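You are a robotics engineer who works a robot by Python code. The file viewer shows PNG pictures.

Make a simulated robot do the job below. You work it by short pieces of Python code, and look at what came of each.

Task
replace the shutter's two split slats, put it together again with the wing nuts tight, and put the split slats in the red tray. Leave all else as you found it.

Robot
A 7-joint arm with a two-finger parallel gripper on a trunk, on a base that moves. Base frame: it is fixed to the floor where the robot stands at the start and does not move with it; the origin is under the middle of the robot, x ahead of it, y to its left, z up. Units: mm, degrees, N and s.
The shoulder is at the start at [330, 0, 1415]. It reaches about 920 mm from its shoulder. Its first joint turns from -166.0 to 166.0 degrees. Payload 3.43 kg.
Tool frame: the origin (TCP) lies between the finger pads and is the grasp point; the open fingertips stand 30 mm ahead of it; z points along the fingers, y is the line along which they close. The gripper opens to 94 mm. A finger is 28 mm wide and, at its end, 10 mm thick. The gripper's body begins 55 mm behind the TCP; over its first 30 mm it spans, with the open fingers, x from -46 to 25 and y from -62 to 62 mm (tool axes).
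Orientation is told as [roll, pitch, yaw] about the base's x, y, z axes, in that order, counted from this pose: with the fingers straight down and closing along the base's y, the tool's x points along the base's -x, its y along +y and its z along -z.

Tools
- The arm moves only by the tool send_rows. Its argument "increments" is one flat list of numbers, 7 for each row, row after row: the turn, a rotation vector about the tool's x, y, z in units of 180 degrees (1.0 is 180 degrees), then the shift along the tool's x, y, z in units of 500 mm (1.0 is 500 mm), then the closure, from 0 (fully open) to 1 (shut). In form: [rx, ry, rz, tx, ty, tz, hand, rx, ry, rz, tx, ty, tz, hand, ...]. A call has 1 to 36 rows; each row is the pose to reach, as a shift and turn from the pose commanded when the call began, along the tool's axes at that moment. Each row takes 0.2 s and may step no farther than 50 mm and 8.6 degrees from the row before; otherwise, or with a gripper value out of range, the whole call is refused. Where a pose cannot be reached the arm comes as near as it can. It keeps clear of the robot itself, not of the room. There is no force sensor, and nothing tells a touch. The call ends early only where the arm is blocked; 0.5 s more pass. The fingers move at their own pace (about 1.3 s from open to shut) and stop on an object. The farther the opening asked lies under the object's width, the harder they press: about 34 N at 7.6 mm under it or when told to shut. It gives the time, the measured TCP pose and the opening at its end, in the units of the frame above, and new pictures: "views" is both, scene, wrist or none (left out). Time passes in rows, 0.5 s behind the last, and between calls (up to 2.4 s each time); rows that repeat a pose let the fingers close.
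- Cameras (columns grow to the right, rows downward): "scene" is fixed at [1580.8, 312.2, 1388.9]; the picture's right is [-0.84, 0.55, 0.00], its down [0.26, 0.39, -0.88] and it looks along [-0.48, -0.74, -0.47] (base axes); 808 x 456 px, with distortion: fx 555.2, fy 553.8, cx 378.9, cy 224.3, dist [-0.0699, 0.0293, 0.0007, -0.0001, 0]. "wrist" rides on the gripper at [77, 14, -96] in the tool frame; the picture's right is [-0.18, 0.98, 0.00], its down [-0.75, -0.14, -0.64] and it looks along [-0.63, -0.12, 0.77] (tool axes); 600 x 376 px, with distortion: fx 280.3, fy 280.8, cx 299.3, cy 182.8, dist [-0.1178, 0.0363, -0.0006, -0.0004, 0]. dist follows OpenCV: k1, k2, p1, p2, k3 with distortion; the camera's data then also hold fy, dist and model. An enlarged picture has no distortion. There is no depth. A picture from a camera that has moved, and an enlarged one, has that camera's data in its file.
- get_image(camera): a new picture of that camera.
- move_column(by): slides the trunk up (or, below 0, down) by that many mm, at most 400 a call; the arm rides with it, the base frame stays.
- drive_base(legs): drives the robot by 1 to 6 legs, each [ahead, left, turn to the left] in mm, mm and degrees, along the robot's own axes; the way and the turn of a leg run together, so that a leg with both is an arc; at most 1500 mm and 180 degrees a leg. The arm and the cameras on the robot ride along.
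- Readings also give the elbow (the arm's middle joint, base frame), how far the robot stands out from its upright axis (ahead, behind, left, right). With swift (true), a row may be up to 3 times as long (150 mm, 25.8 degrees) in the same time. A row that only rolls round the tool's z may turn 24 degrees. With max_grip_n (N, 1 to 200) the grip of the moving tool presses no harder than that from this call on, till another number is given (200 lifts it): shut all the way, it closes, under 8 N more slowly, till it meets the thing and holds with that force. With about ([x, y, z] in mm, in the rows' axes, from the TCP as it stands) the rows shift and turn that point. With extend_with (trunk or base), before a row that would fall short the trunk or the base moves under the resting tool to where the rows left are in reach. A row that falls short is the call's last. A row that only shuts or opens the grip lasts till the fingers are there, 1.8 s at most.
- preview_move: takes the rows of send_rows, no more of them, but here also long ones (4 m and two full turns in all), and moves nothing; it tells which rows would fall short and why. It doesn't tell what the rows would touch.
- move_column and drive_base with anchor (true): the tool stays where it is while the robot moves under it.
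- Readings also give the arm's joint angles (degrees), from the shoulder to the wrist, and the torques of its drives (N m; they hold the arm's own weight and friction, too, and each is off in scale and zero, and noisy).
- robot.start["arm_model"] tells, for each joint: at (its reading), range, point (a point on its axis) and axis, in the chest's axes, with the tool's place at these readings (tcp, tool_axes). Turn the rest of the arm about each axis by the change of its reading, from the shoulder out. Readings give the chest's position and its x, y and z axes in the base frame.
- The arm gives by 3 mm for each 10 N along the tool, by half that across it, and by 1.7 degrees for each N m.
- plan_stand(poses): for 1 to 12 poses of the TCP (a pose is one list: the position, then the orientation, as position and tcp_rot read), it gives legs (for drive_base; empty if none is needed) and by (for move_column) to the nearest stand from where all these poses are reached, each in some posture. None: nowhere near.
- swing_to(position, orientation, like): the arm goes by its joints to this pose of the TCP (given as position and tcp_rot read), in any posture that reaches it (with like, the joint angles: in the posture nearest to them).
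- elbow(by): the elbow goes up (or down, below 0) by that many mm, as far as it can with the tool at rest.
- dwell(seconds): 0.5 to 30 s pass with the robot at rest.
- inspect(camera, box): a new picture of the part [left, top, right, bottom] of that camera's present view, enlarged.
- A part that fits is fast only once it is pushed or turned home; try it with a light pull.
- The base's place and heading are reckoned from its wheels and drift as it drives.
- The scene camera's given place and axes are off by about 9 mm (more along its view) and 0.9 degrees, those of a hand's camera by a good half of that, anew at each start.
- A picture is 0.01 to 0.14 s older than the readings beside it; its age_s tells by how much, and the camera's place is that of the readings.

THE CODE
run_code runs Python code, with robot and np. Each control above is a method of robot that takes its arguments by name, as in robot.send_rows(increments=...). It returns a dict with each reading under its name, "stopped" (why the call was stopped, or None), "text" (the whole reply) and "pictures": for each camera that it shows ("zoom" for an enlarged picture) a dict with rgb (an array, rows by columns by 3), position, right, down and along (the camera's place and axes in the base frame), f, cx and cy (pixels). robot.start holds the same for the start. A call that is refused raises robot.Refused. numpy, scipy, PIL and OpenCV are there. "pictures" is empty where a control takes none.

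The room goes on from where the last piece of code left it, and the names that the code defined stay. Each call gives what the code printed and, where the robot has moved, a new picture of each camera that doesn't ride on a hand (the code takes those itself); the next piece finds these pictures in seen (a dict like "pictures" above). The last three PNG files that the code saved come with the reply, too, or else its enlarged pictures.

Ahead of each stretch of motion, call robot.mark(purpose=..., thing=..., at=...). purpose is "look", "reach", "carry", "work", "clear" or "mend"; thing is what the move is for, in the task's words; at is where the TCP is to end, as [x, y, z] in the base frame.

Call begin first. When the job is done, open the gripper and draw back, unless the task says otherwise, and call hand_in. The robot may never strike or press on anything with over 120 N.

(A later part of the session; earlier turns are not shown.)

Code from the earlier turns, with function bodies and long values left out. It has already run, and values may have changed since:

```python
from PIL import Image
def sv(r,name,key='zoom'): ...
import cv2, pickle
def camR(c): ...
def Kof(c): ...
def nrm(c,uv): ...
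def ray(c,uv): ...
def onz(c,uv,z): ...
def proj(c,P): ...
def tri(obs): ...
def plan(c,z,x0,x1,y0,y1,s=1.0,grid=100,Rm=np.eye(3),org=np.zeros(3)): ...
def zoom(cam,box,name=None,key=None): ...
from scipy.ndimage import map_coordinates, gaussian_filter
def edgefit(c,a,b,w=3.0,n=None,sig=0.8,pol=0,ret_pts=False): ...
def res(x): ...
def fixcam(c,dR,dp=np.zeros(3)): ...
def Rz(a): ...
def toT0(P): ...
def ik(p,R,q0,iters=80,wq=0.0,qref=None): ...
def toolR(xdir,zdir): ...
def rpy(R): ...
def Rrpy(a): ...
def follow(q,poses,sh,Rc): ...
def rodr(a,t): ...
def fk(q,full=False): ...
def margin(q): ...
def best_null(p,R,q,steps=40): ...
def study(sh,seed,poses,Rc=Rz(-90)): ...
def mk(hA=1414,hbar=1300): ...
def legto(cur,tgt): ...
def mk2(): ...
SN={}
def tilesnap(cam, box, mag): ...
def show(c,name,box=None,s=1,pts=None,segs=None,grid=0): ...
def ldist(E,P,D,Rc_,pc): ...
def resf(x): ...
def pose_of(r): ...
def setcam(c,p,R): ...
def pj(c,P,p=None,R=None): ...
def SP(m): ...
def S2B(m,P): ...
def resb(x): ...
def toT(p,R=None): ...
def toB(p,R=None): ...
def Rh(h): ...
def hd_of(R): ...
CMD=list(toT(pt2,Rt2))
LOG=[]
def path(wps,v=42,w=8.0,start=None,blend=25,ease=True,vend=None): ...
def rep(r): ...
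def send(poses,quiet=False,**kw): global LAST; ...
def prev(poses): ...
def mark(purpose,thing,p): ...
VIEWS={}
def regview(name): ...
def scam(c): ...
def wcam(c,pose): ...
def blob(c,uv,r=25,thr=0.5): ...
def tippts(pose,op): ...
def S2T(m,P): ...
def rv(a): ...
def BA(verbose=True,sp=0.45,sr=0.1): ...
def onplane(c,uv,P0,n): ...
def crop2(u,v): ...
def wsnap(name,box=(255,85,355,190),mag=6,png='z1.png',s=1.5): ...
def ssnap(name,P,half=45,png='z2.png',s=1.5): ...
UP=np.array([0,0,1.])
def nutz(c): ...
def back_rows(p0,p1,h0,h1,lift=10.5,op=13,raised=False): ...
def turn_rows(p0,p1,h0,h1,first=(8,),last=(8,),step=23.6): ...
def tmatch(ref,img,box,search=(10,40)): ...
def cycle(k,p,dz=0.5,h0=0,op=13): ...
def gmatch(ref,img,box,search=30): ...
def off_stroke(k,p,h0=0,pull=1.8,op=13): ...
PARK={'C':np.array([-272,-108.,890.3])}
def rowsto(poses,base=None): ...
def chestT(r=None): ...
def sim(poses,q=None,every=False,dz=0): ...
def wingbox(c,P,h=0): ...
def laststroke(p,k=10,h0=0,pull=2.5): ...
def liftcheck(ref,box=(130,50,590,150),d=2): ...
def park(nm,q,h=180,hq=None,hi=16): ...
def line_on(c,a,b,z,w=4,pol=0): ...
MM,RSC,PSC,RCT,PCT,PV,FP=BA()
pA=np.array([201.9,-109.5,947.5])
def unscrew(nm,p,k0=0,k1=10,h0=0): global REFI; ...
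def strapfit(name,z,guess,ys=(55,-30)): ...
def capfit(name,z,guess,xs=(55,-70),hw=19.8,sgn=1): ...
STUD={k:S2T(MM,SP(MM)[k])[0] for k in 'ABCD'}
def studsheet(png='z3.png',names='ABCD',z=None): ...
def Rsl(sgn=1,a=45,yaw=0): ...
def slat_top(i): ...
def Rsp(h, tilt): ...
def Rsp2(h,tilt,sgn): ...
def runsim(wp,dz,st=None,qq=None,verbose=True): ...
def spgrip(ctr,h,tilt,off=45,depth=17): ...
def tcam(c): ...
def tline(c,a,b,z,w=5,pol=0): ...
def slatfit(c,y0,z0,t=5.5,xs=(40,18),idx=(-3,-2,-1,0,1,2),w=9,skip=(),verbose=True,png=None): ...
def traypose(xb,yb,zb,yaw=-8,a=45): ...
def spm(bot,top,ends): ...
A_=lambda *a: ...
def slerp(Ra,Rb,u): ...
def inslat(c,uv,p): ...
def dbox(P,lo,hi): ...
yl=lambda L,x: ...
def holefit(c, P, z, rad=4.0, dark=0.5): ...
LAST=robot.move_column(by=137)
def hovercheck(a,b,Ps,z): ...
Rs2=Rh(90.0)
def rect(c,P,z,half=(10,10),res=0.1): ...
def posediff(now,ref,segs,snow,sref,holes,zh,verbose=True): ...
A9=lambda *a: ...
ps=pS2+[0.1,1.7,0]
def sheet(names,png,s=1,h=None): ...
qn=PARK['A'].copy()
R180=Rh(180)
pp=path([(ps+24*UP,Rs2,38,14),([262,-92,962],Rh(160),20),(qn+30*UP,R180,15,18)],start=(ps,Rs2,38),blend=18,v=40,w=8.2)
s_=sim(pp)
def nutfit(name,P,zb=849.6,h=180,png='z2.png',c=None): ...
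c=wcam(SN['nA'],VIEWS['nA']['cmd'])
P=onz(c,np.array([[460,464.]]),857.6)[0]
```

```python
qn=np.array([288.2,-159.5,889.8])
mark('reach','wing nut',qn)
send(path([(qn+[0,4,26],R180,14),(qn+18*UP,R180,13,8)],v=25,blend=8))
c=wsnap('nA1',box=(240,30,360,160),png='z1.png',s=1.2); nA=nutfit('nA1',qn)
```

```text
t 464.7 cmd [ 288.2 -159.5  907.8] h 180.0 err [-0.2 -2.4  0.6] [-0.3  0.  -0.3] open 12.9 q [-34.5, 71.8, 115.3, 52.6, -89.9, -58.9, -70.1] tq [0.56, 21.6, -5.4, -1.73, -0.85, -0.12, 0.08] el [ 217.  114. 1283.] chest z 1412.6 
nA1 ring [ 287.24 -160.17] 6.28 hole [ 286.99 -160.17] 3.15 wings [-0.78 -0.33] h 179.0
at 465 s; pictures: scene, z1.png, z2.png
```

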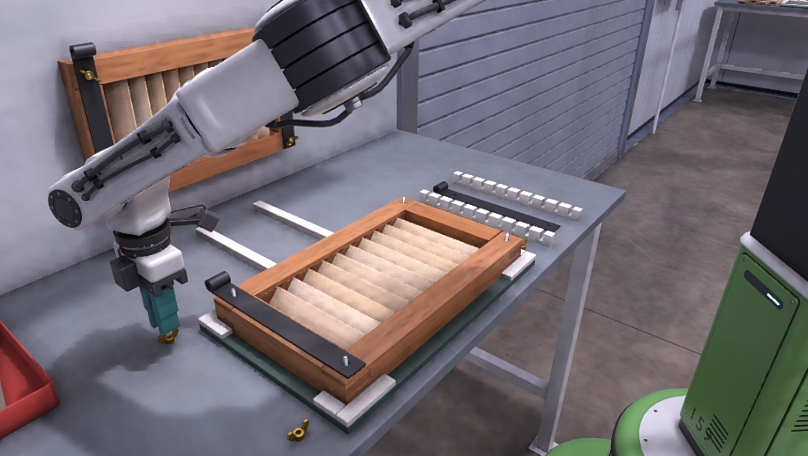

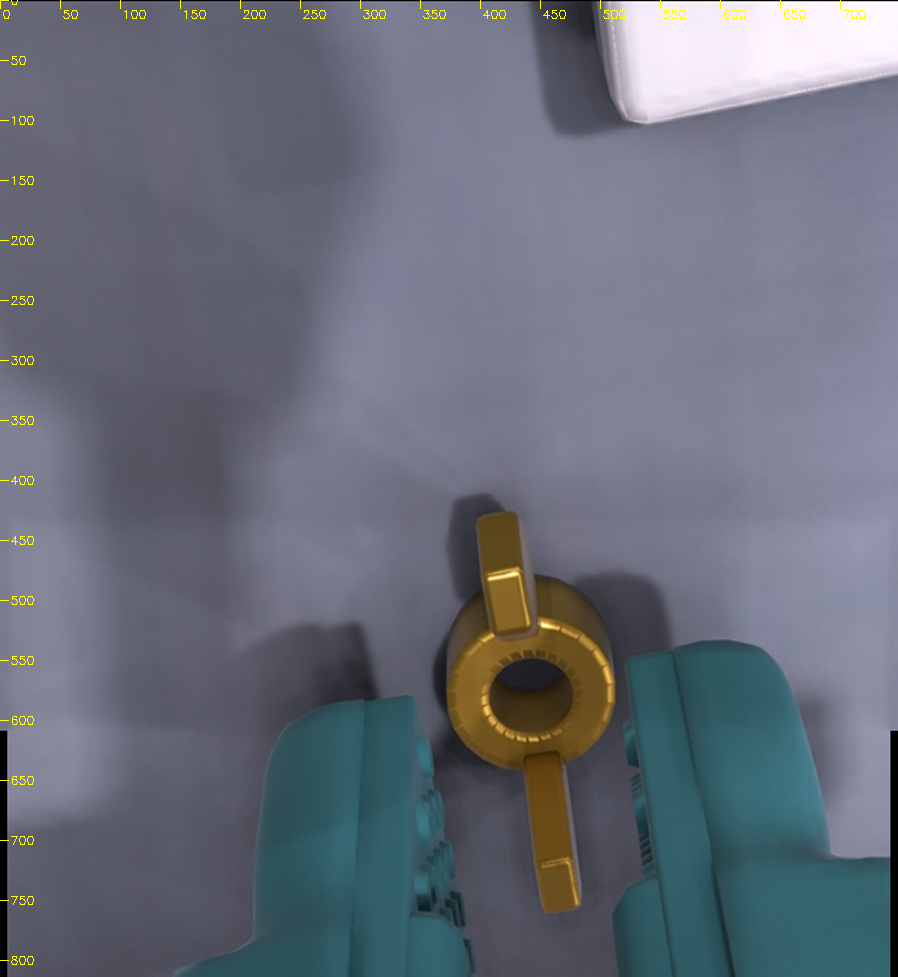

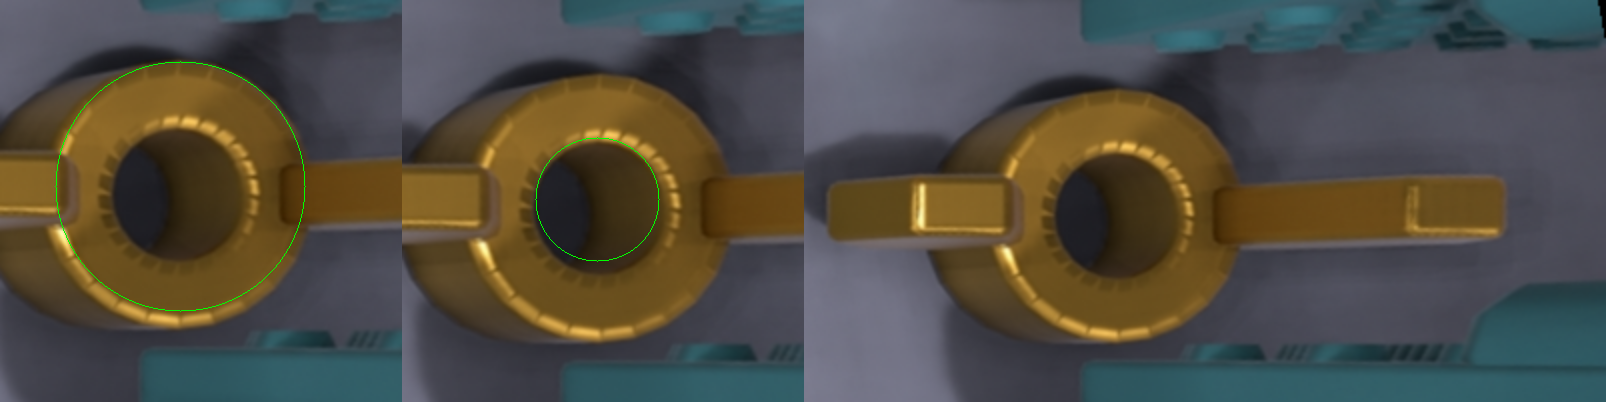

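```python
qn=np.array([287.5,-159.8,889.8])
mark('reach','wing nut',qn)
send([(qn+11*UP,R180,13),(qn+4*UP,R180,13),(qn,R180,12),(qn,R180,0)])
c=wsnap('nA2',box=(250,70,350,133),png=None); print(gmatch(SN['pA']['rgb'],c['rgb'],(335,275,395,360),search=25))
assert 1.5<LAST['opening']<3.2
pn=pA+5.3*UP
mark('carry','wing nut',pn)
hv=pA+[26,0,17]
pp=path([(qn+[0,0,20],R180,0,10),([270,-140,968],R180,0),(hv,R180,0,14)],blend=18,v=28)
send(pp)
c=wsnap('nA3',box=(240,10,360,140),png='z1.png',s=1.2)
sheet(['pA','nA2'],'z2.png',1.2)
cs=ssnap('snA3',STUD['A'],png='z3.png')
```

```text
t 466.1 cmd [ 287.5 -159.8  889.8] h 180.0 err [-0.6 -0.2  0.3] [0.  0.  0.1] open 2.6 q [-33.2, 69.7, 114.8, 49.3, -89.5, -58.3, -68.9] tq [-0.57, 21.11, -5.22, -2.37, -0.78, 0.0, 0.13] el [ 211.  109. 1268.] chest z 1412.6 
(array([ -0.5, -16.5]), 0.78)
t 468.6 cmd [ 227.9 -109.5  964.5] h 180.0 err [-1.6 -1.7  0.8] [ 0.  -0.1  0.1] open 2.3 q [-44.1, 81.0, 119.0, 81.3, -84.4, -60.2, -89.2] tq [0.36, 19.09, -7.61, -1.82, -0.88, -0.22, 0.03] el [ 248.  173. 1338.] chest z 1412.8
at 469 s; pictures: scene, z1.png, z2.png, z3.png
```

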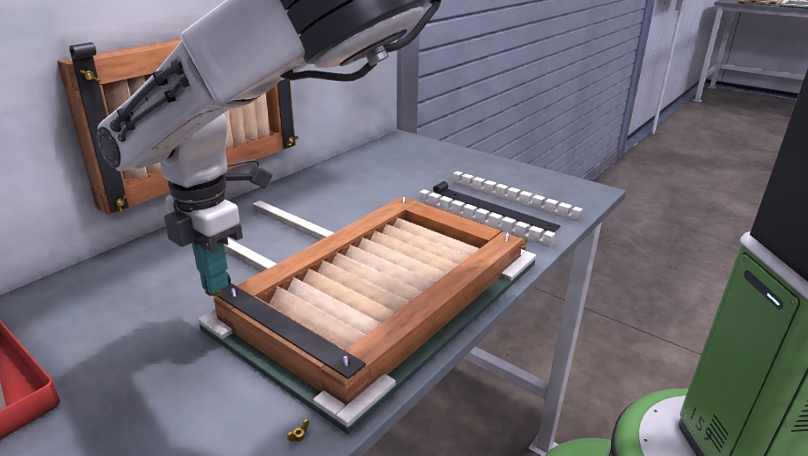

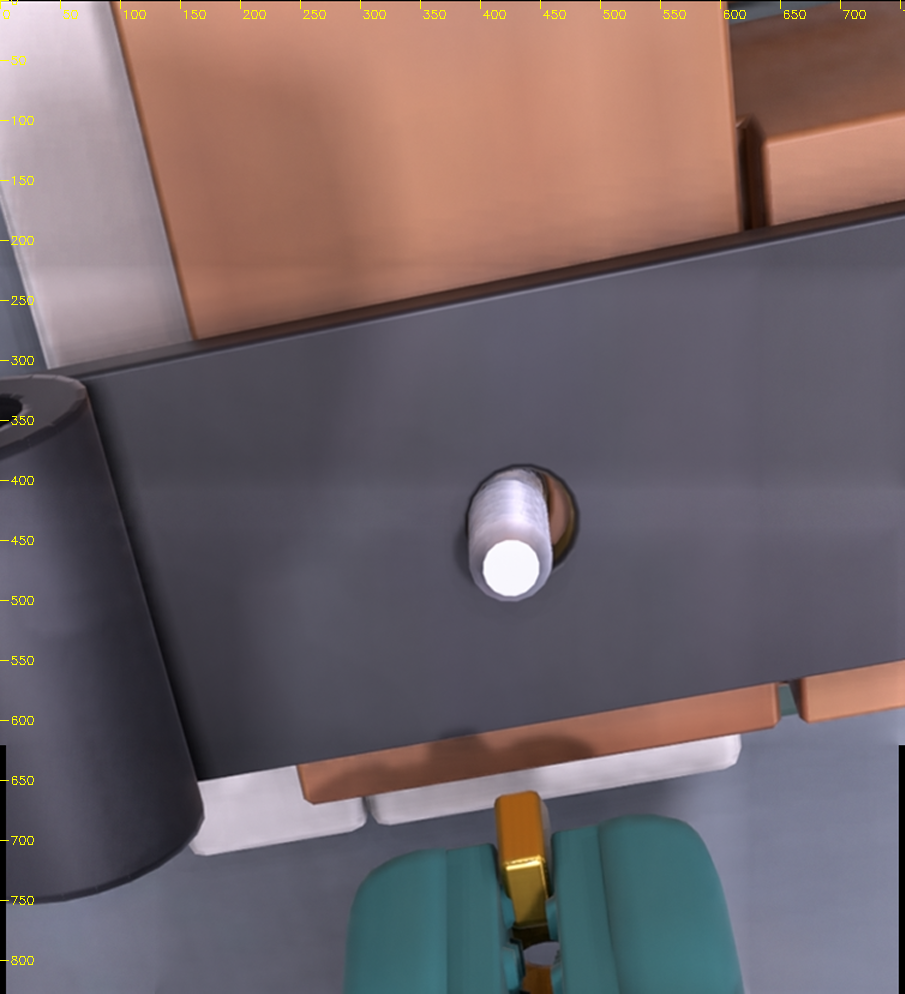

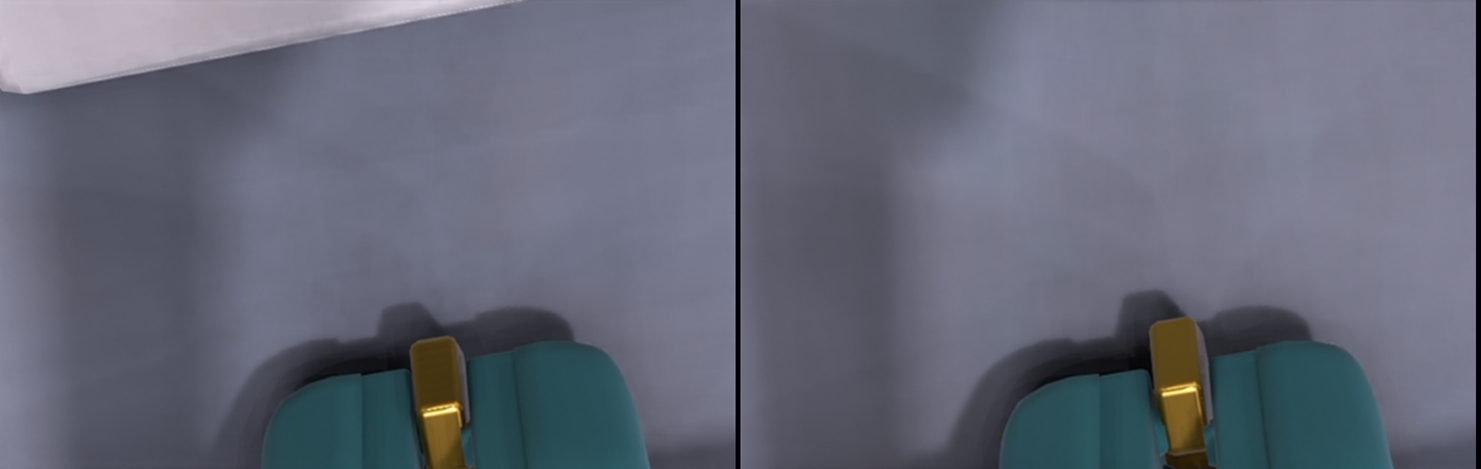

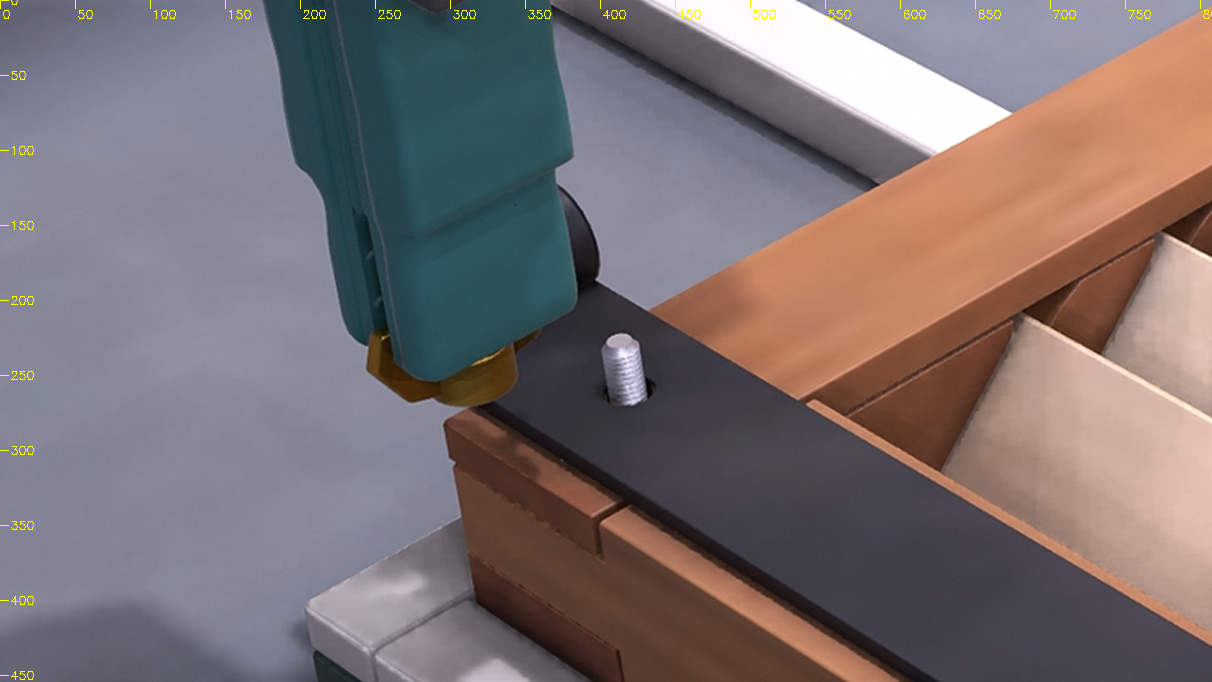

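```python
def studfit(name,P):
    c=wcam(SN[name],VIEWS[name]['cmd']); o=holefit(c,P,916.8,rad=2.0); print('stud',o[0].round(2),o[1]); return o
def inhand(c,z=24.2):
    # bright outer top edge of the wing nearer the camera, in the tool frame
    ct=tcam(c); xs=np.arange(11,20,0.05); ys=np.linspace(-0.8,0.8,9); X,Y=np.meshgrid(xs,ys); uv=pj(ct,np.c_[X.ravel(),Y.ravel(),np.full(X.size,z)])
    I=map_coordinates(c['rgb'].astype(float).sum(2),[uv[:,1],uv[:,0]],order=1).reshape(X.shape).mean(0); g=np.gradient(gaussian_filter(I,2))
    return xs[np.argmin(g)]
o=studfit('nA3',STUD['A'])
for n in ('nA2','nA3','pA','eA','pB','eB','pD','eD','pC','e11'): print(n,round(inhand(SN[n]),2),end=' | ')
# the same edge on the free nut, to get its radius
c=wcam(SN['nA1'],VIEWS['nA1']['cmd']); p_=VIEWS['nA1']['cmd'][0]
print('free nut edge',inhand(SN['nA1'],z=p_[2]-849.6-16)-(p_[0]-287.5))
c=wsnap('nA4',box=(270,95,350,200),mag=6,png=None)
Image.fromarray(np.hstack([o[2],cv2.resize(rect(tcam(c),(0,0),24.2,half=(20,10)),None,fx=2,fy=2)])).save('z1.png'); show(c,'z2.png',s=1.5,grid=50)
```

```text
stud [ 202.92 -107.85] 1.96
nA2 14.9 | nA3 14.9 | pA 13.45 | eA 13.05 | pB 13.75 | eB 13.75 | pD 18.4 | eD 18.4 | pC 19.85 | e11 19.85 | free nut edge 14.900000000000077
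at 469 s; pictures: z1.png, z2.png
```

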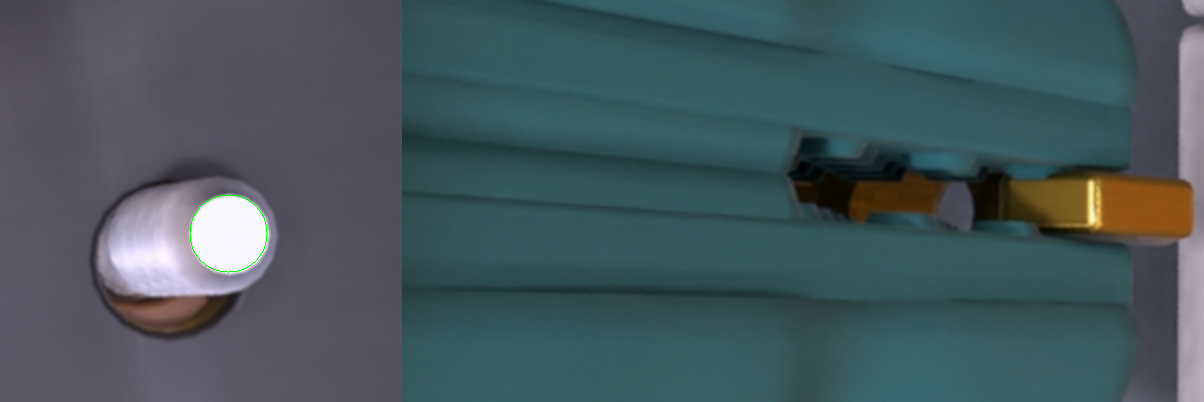

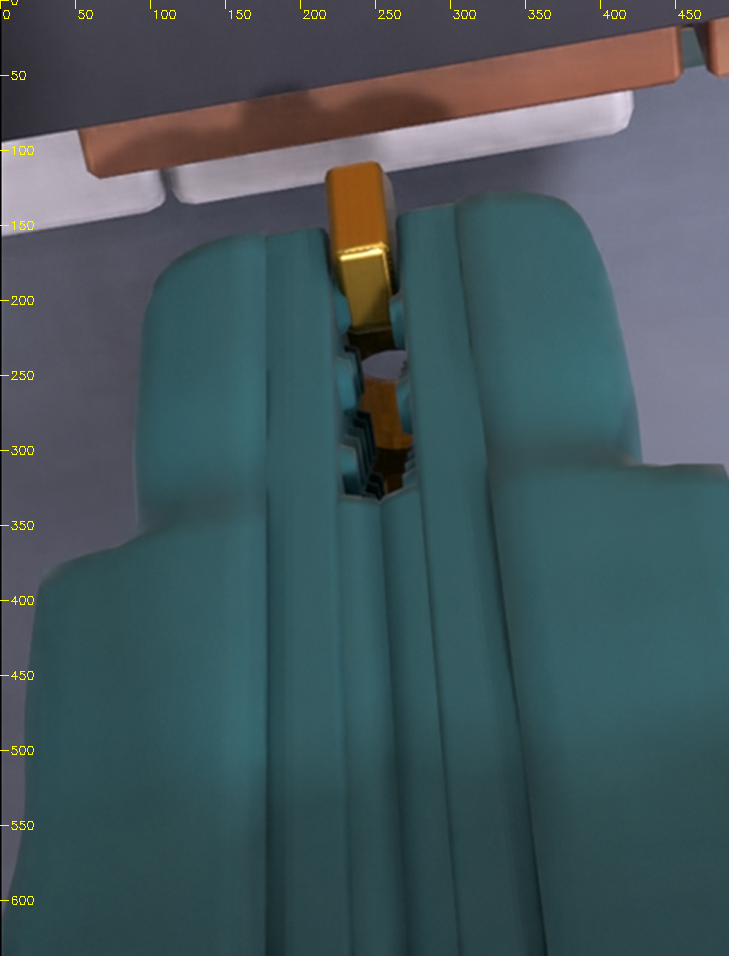

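```python
def track(n0,n1,P,z,half,search=4):
    # how far the world seems shifted in picture n1 against n0 (both by commanded poses)
    def pr(a):
        g=cv2.GaussianBlur(np.log(a.astype(np.float32).mean(2)+10),(0,0),2); return np.sqrt(np.hypot(cv2.Sobel(g,5,1,0),cv2.Sobel(g,5,0,1)))
    a=rect(wcam(SN[n0],VIEWS[n0]['cmd']),P,z,half=(half[0]+search,half[1]+search)); b=rect(wcam(SN[n1],VIEWS[n1]['cmd']),P,z,half=half)
    m=cv2.matchTemplate(pr(a),pr(b),cv2.TM_CCOEFF_NORMED); _,mx,_,loc=cv2.minMaxLoc(m); sheet([a,b],'z2.png',1.0)
    return -(np.array(loc)*0.1-search),round(mx,2)
pn=np.array([202.9,-108.0,947.1])
mark('carry','wing nut',pn+5*UP)
send([(pn+[17,0,16.5],R180,0),(pn+[6,0,15],R180,0),(pn+[1,0,14],R180,0),(pn+13*UP,R180,0)])
c=wsnap('nA5',box=(240,10,360,140),png='z1.png',s=1.0)
print(track('nA3','nA5',(176,-110),905.5,(13,23)))
cs=ssnap('snA5',STUD['A'],png=None); u=pj(cs,STUD['A'])[0]; show(cs,'z3.png',box=(int(u[0])-90,int(u[1])-100,int(u[0])+90,int(u[1])+60),s=5,grid=20)
```

```text
t 469.9 cmd [ 202.9 -108.   960.1] h 180.0 err [-0.7 -0.7  0.1] [ 0.  -0.1  0.1] open 2.3 q [-43.5, 81.3, 120.4, 85.0, -82.7, -59.2, -94.1] tq [0.61, 18.43, -7.02, -1.31, -1.02, -0.06, 0.12] el [ 248.  172. 1338.] chest z 1412.8 
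(array([-0. , -1.3]), 0.42)
at 470 s; pictures: scene, z1.png, z2.png, z3.png
```

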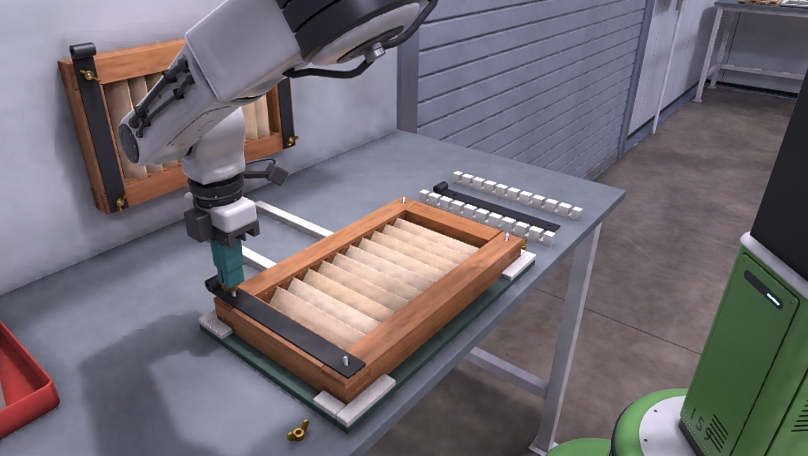

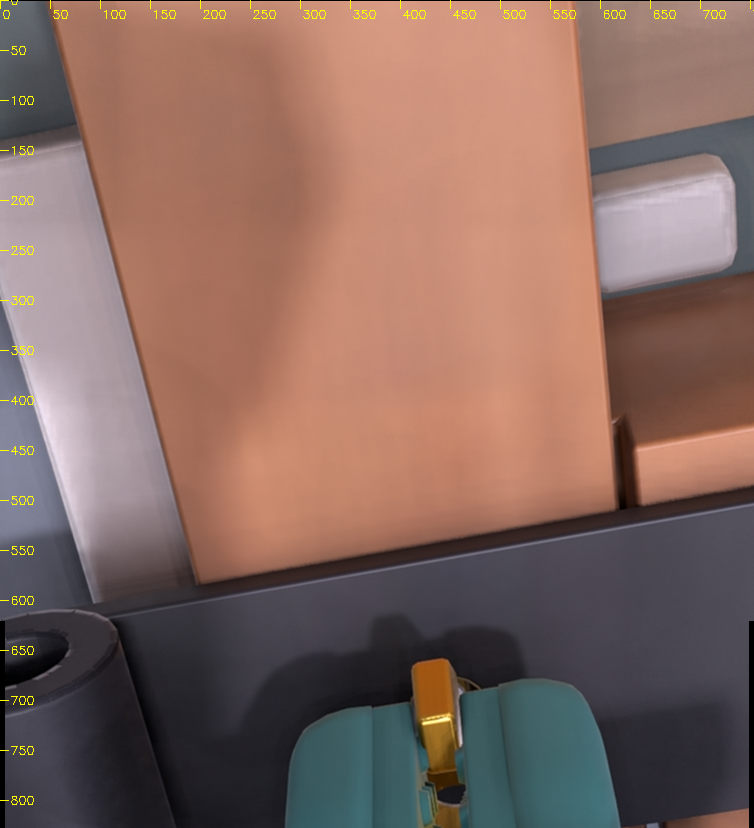

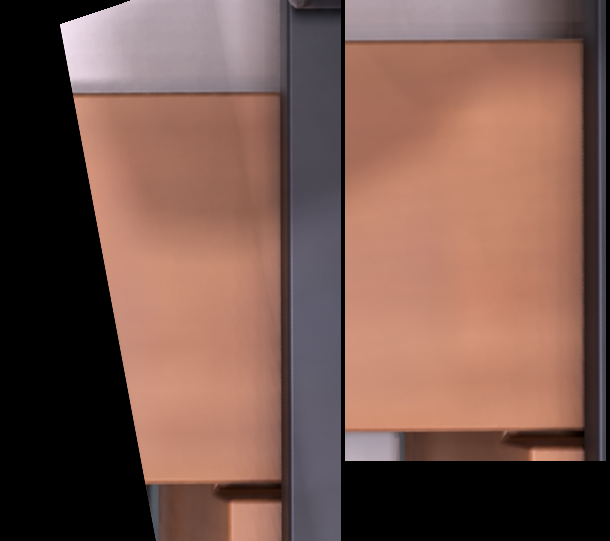

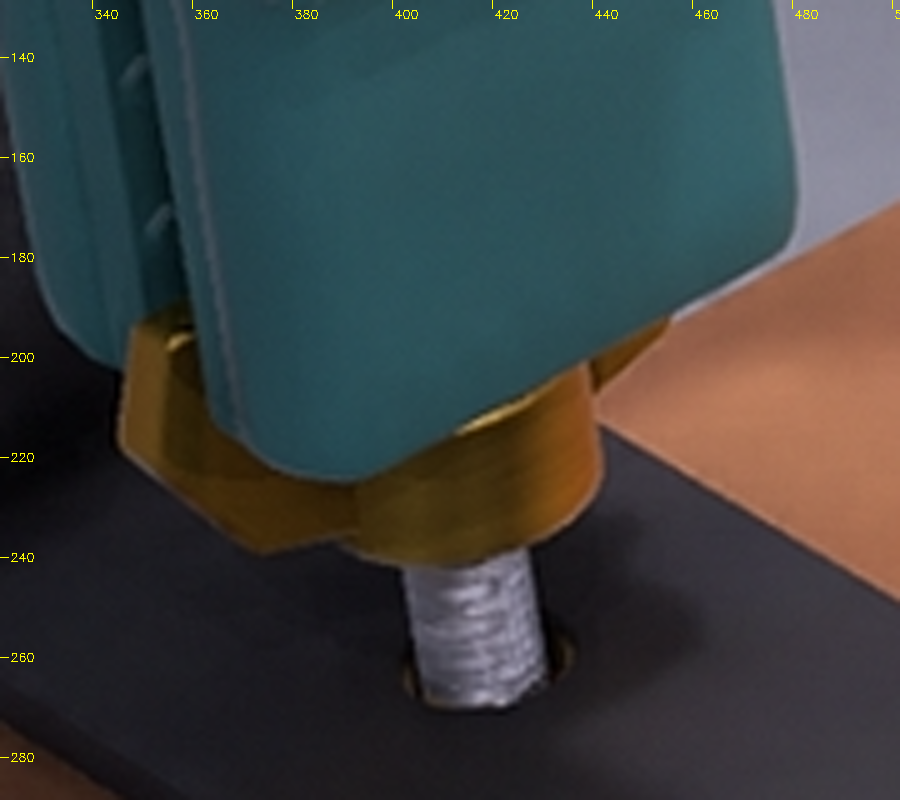

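```python
pn=np.array([202.9,-109.1,947.1])
mark('carry','wing nut',pn+4.5*UP)
send([(pn+d*UP,R180,0) for d in (11.5,9.5,7.5,5.8,4.5)])
def nutview(nm,k,png='z3.png'):
    cs=ssnap(nm,STUD[k],png=None); u=pj(cs,STUD[k])[0]
    if png: show(cs,png,box=(int(u[0])-110,int(u[1])-100,int(u[0])+110,int(u[1])+70),s=4,grid=20)
    return cs
cs=nutview('snA6','A')
c=wsnap('nA6',box=(240,10,360,140),png='z1.png',s=1.0); print(inhand(c), track('nA3','nA6',(176,-110),905.5,(12,23)))
```

```text
t 470.9 cmd [ 202.9 -109.1  951.6] h 180.0 err [-2.5 -0.7  4. ] [-0.1  0.  -0.1] open 2.3 q [-43.2, 80.6, 120.5, 84.2, -82.4, -59.1, -93.8] tq [-0.32, 15.97, -4.94, -2.55, -0.14, 0.21, 0.13] el [ 245.  167. 1335.] chest z 1413.0 
14.55000000000005 (array([-0.8, -1.4]), 0.38)
at 471 s; pictures: scene, z3.png, z1.png, z2.png
```

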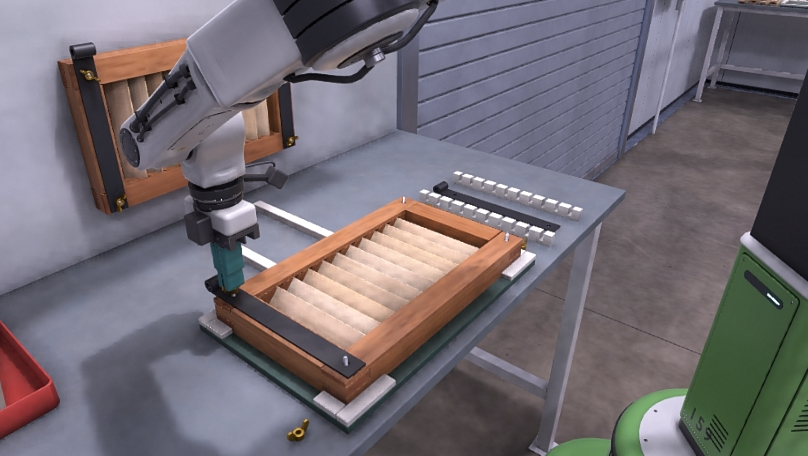

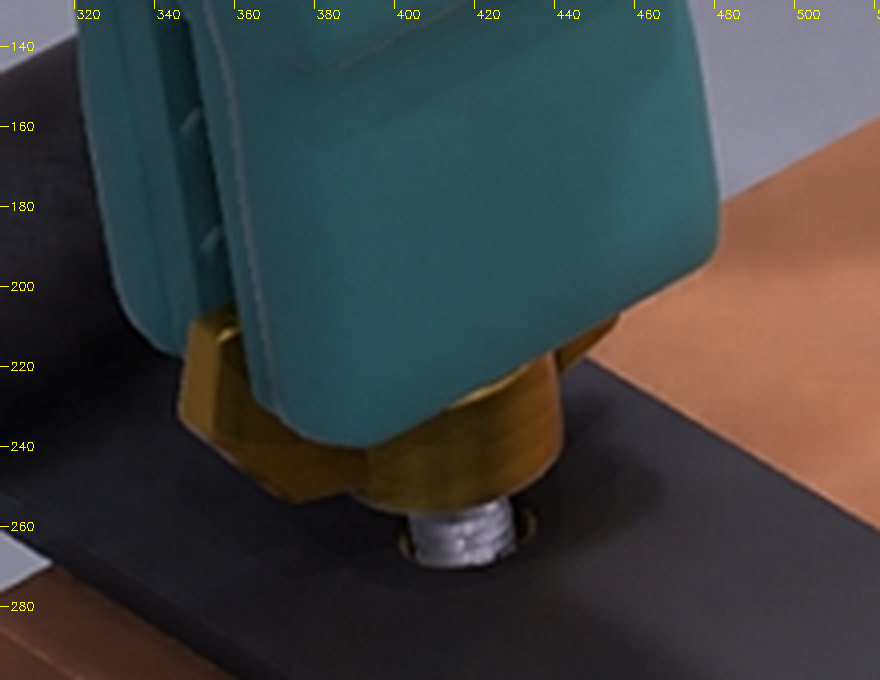

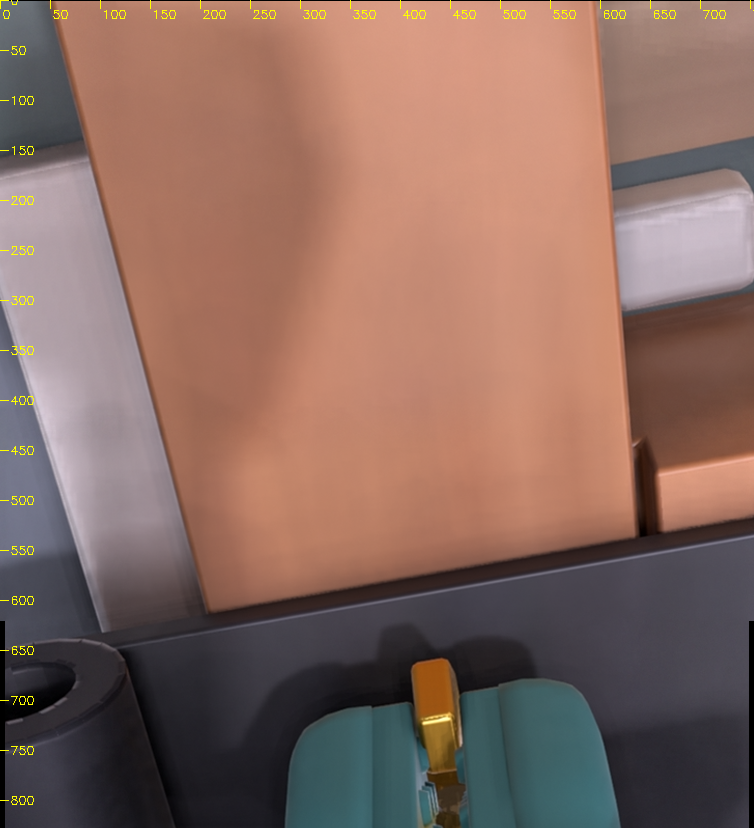

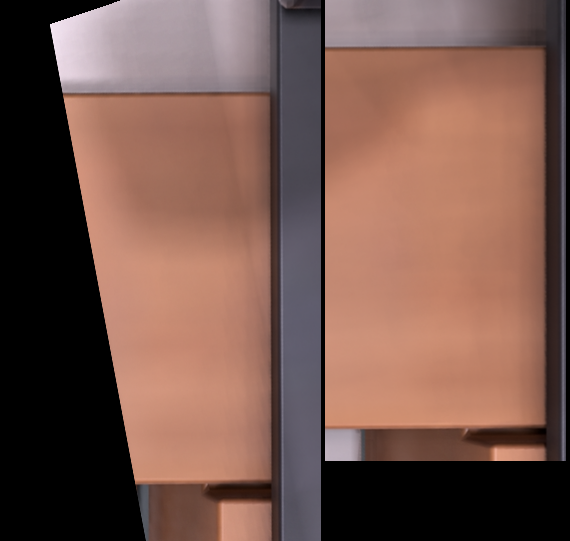

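```python
pxm=(pj(cs,[202,-110,915])-pj(cs,[202,-110,914]))[0]; print('px per mm',pxm)
p180=np.array([202.8,-109.2,0]); p000=np.array([202.0,-109.7,0])
mark('work','wing nut',p000+952*UP)
send(turn_rows(p180+952.3*UP,p000+952*UP,180,0,first=(4,8,14)))
cs=nutview('snA7','A')
c=wsnap('nA7',box=(240,10,360,140),png='z1.png',s=1.0); print(inhand(c))
u=pj(cs,STUD['A'])[0]; b=(int(u[0])-110,int(u[1])-100,int(u[0])+110,int(u[1])+70)
sheet([SN[n]['rgb'][b[1]:b[3],b[0]:b[2]] for n in ('snA5','snA6','snA7')],'z2.png',2.6)
```

```text
px per mm [-0.55  -3.409]
t 473.5 cmd [ 202.  -109.7  952. ] h 0.0 err [-1.3 -0.2  3.1] [0.1 0.  0. ] open 2.3 q [-40.6, 84.5, 125.6, 84.2, -87.3, -54.2, 85.6] tq [1.33, 17.58, -5.85, -1.2, -0.64, 0.6, 0.13] el [ 249.  151. 1354.] chest z 1411.1 
19.600000000000122
at 474 s; pictures: scene, z3.png, z1.png, z2.png
```

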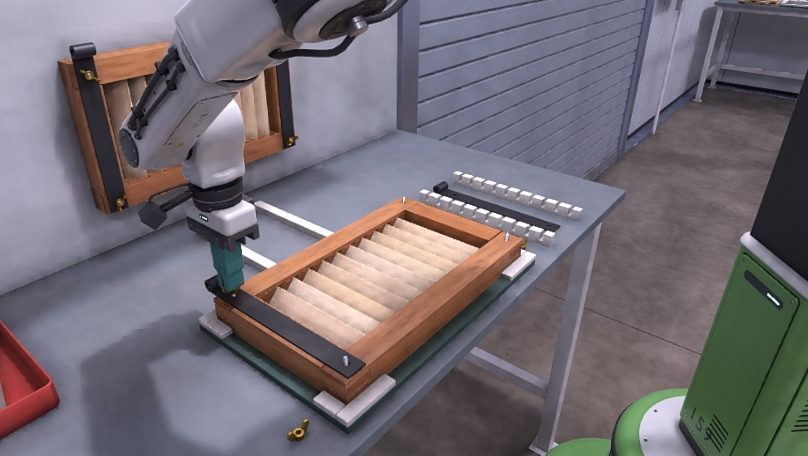

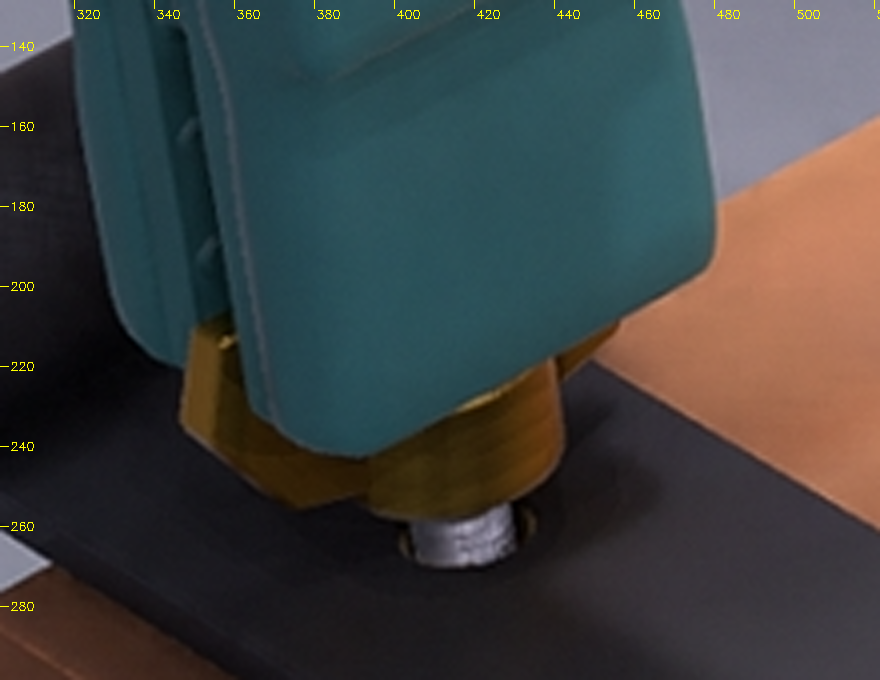

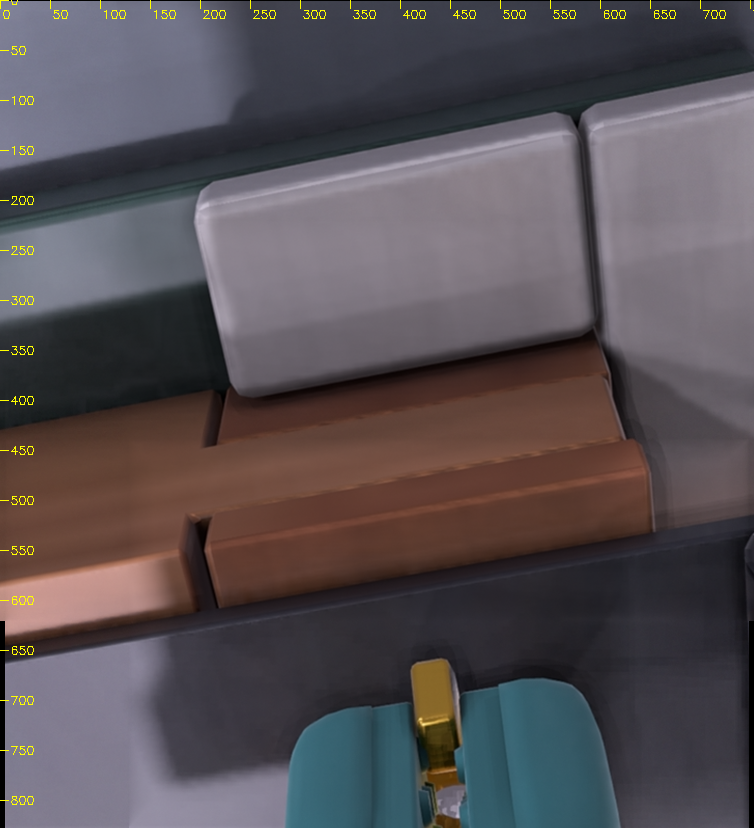

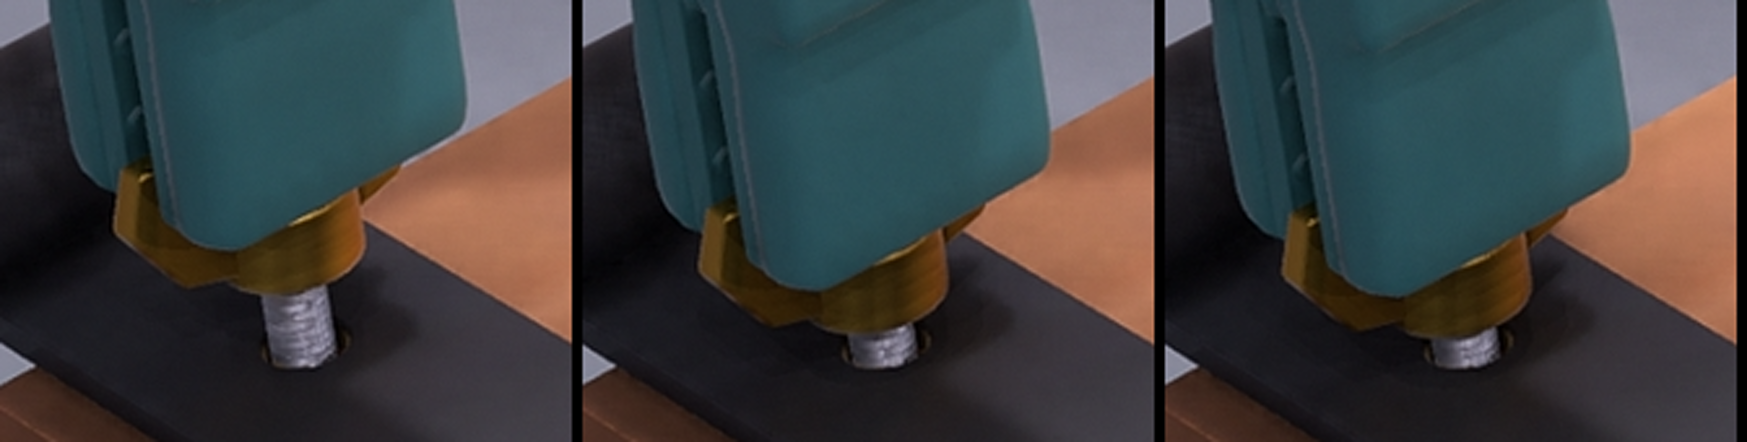

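```python
def ringz(c,P,verbose=False):
    """height of the ring's lower rim, from the scene picture (gold against the dark strap / grey stud)"""
    P=np.array(P[:2],float); v=PSC[:2]-P; a0=np.arctan2(v[1],v[0]); zs=np.arange(902,922,0.05); out=[]
    im=c['rgb'].astype(float); f=gaussian_filter((im[...,0]-im[...,2])/(im.sum(2)+30),0.6)
    for da in np.radians([-25,-15,-5,5,15,25]):
        Q=P+6.75*np.array([np.cos(a0+da),np.sin(a0+da)]); uv=pj(c,np.c_[np.tile(Q,(len(zs),1)),zs]); pr=map_coordinates(f,[uv[:,1],uv[:,0]],order=1)
        g=np.gradient(gaussian_filter(pr,4)); out.append(zs[np.argmax(g)])
    if verbose: print(np.round(out,2))
    return round(float(np.median(out)),2)
for n,k in (('sA0','A'),('sB0','B'),('sD0','D'),('seA','A'),('snA5','A'),('snA6','A'),('snA7','A')): print(n,ringz(scam(SN[n]),STUD[k],True))
```

```text
[920.95 908.15 908.25 908.3  908.25 908.45]
sA0 908.27
[907.8  907.75 907.9  907.95 908.05 908.15]
sB0 907.92
[908.25 921.5  908.05 908.1  908.1  908.3 ]
sD0 908.17
[915.35 915.45 915.35 915.5  915.6  915.75]
seA 915.47
[918.1  918.1  918.   917.85 918.   917.9 ]
snA5 918.0
[913.75 913.65 913.7  913.7  913.75 913.85]
snA6 913.72
[913.3  913.25 913.2  913.05 913.25 913.3 ]
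snA7 913.25
at 474 s; pictures: none, as the robot has not moved
```

```python
NZ={}
def screw(k,xy180,xy0,ztight,gap,n,zref,tol=0.45):
    """n half turns clockwise; begins and ends shut at h=0; gap: the nut's height over its seat"""
    for i in range(n):
        a=np.r_[xy180,ztight+gap]; b=np.r_[xy0,ztight+gap-0.5]; p0=CMD[0].copy()
        mark('work','wing nut',b)
        send([(p0,Rh(0),13)]+back_rows(p0,a,0,180)+[(a,Rh(180),0)]+turn_rows(a,b,180,0),quiet=True); gap-=0.5
        cs=nutview('u',k,png='z3.png' if i==n-1 else None); z=ringz(cs,STUD[k])-zref
        e=toT(*pose_of(LAST)); print('gap %.1f seen %.2f open %.1f j7 %.2f err %s h %.1f'%(gap,z,LAST['opening'],LAST['joint torques'][-1],(e[0]-CMD[0]).round(1),hd_of(e[1])))
        if abs(z-gap)>tol or LAST['opening']>3.3: nutview('u',k); print('CHECK'); break
    return gap
gA=screw('A',(202.3,-109.3),(201.7,-109.6),947.4,5.0,8,908.27)
```

```text
gap 4.5 seen 4.38 open 2.3 j7 0.08 err [1.1 0.4 0.8] h 0.1
gap 4.0 seen 4.18 open 2.3 j7 0.04 err [ 1.9 -0.8  1.1] h 0.3
gap 3.5 seen 3.63 open 2.3 j7 0.15 err [-1.5 -0.7  1.8] h -0.2
gap 3.0 seen 2.70 open 2.3 j7 0.13 err [ 0.6 -0.8  0.8] h 0.2
gap 2.5 seen 2.55 open 2.3 j7 0.05 err [ 0.1 -0.4  0.7] h -0.2
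gap 2.0 seen 1.80 open 2.3 j7 0.08 err [-1.9  0.2  0.8] h 0.0
gap 1.5 seen 1.28 open 2.3 j7 0.10 err [-1.   0.4  0.9] h -0.1
gap 1.0 seen 0.95 open 2.3 j7 0.05 err [-0.5 -0.2  0.6] h -0.1
at 521 s; pictures: scene, z3.png
```

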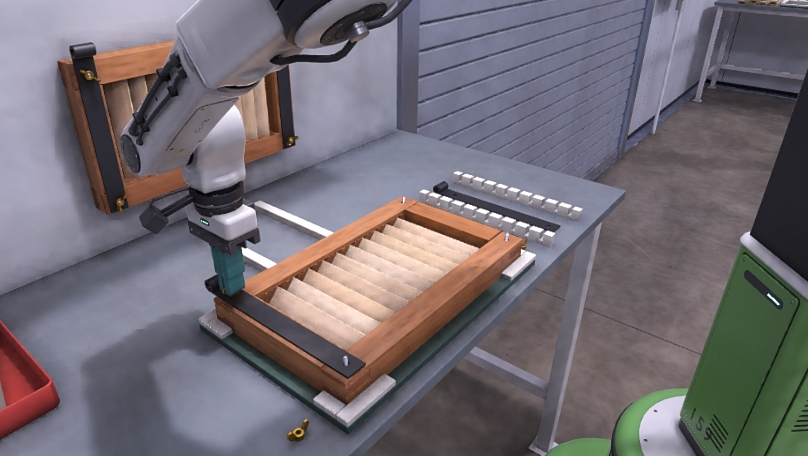

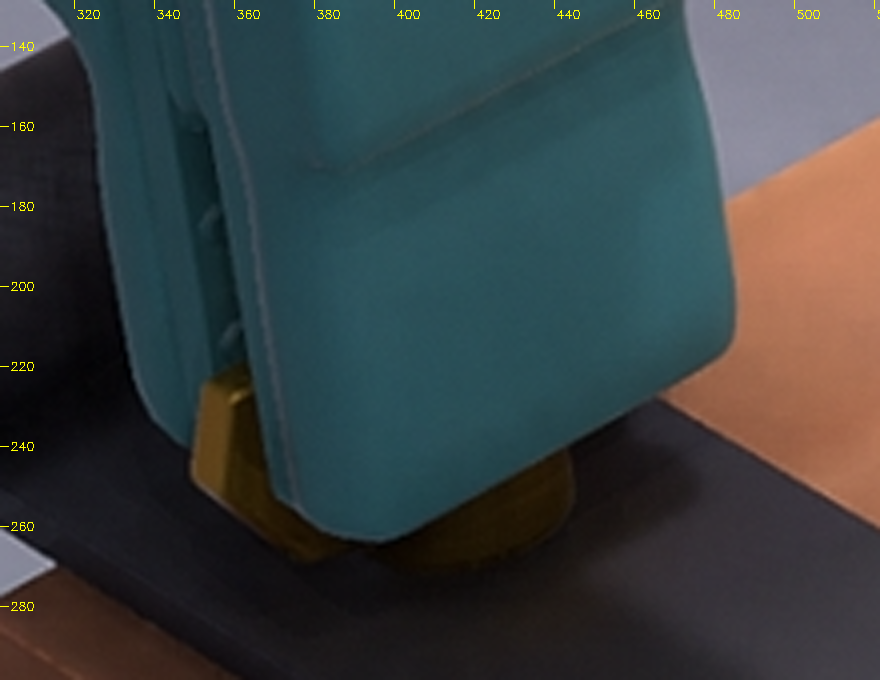

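```python
for L in LOG:
    if L[3]['clock']<60 and abs(L[0][0]+194.5)<1 and abs(L[0][1]+108.5)<1: print(L[0].round(1),round(hd_of(L[1]),1),L[2],L[3]['clock'],L[3]['opening'],round(hd_of(toT(*pose_of(L[3]))[1]),1),L[3]['joint torques'][-1])
gA=screw('A',(202.3,-109.3),(201.7,-109.6),947.4,gA,1,908.27)
def status():
    e=toT(*pose_of(LAST)); lag=(hd_of(e[1])-hd_of(CMD[1])+180)%360-180
    print('h cmd %.1f lag %.1f open %.1f j7 %.2f err %s'%(hd_of(CMD[1]),lag,LAST['opening'],LAST['joint torques'][-1],(e[0]-CMD[0]).round(1)),'q7',LAST['joint angles'][-1]); return lag,LAST['joint torques'][-1]
a=np.array([202.3,-109.3,947.9]); b=np.array([201.9,-109.5,947.6]); p0=CMD[0].copy()
mark('work','wing nut',b)
send([(p0,Rh(0),13)]+back_rows(p0,a,0,180)+[(a,Rh(180),0)]+turn_rows(a,b,180,70),quiet=True); status()
cs=nutview('u','A'); print(ringz(cs,STUD['A'])-908.27)
```

```text
[-195.4 -108.4  977. ] -2.0 18.0 23.0 17.9 -2.1 0.11
[-194.5 -108.5  948. ] 0.0 0 24.7 2.1 0.0 0.13
[-194.5 -108.5  948.2] 90.0 0 26.7 2.4 90.1 0.01
[-194.5 -108.5  960. ] 180.0 14 29.6 14.3 -180.0 0.09
[-194.5 -108.5  948.5] 0.0 13 31.9 13.3 -0.2 0.1
[-194.5 -108.5  949. ] 0.0 13 37.6 13.3 -0.2 0.07
[-194.5 -108.5  949.5] 0.0 13 43.6 13.3 0.0 0.02
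[-194.5 -108.5  950. ] 0.0 13 49.5 13.3 -0.2 -0.01
[-194.5 -108.5  950.5] 0.0 13 55.1 13.3 0.0 0.18
gap 0.5 seen 0.55 open 2.3 j7 0.19 err [-0.1 -0.1  0.9] h -0.1
h cmd 70.0 lag 1.6 open 4.2 j7 0.97 err [-0.7 -0.5  1.3] q7 14.3
0.20000000000004547
at 533 s; pictures: scene, z3.png
```

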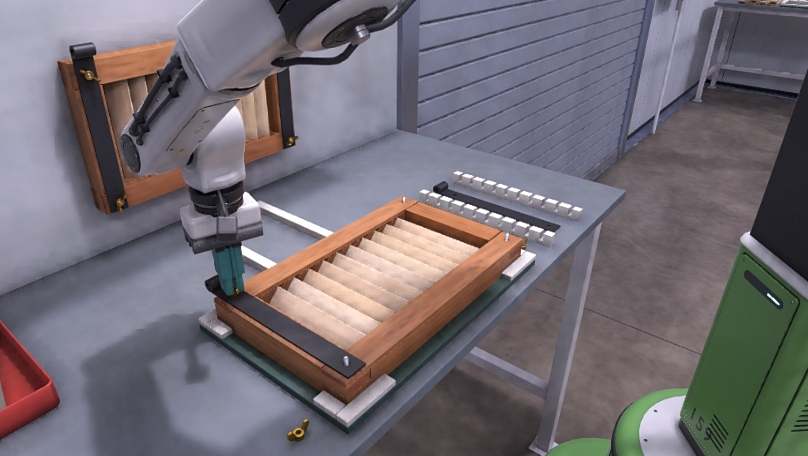

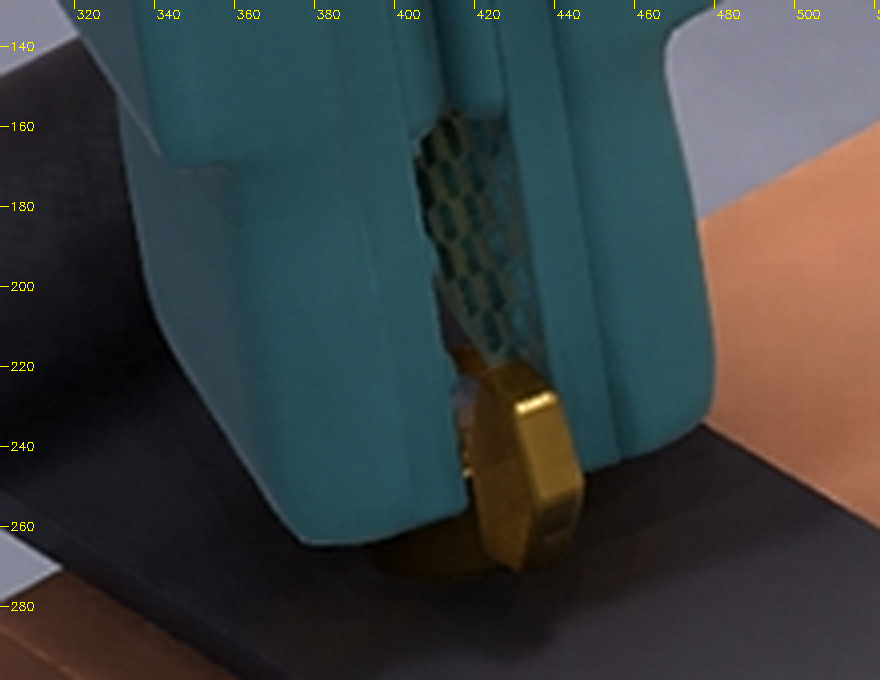

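```python
SN['tA0']=SN['u']; wsnap('tA0w',box=(250,70,350,170),png=None)
mark('work','wing nut',b)
send([(b,Rh(68),0),(b,Rh(66),0)],quiet=True); status()
cs=nutview('tA1','A'); wsnap('tA1w',box=(250,70,350,170),png=None)
print(tmatch(SN['tA0']['rgb'],SN['tA1']['rgb'],(424,222,452,272),search=(10,10)))
sheet(['tA0w','tA1w'],'z1.png',1.3)
```

```text
h cmd 66.0 lag 1.8 open 5.5 j7 1.10 err [ 0.2 -0.7  1.3] q7 18.1
(array([-1.5,  0.5]), 0.99)
at 533 s; pictures: scene, z3.png, z1.png
```

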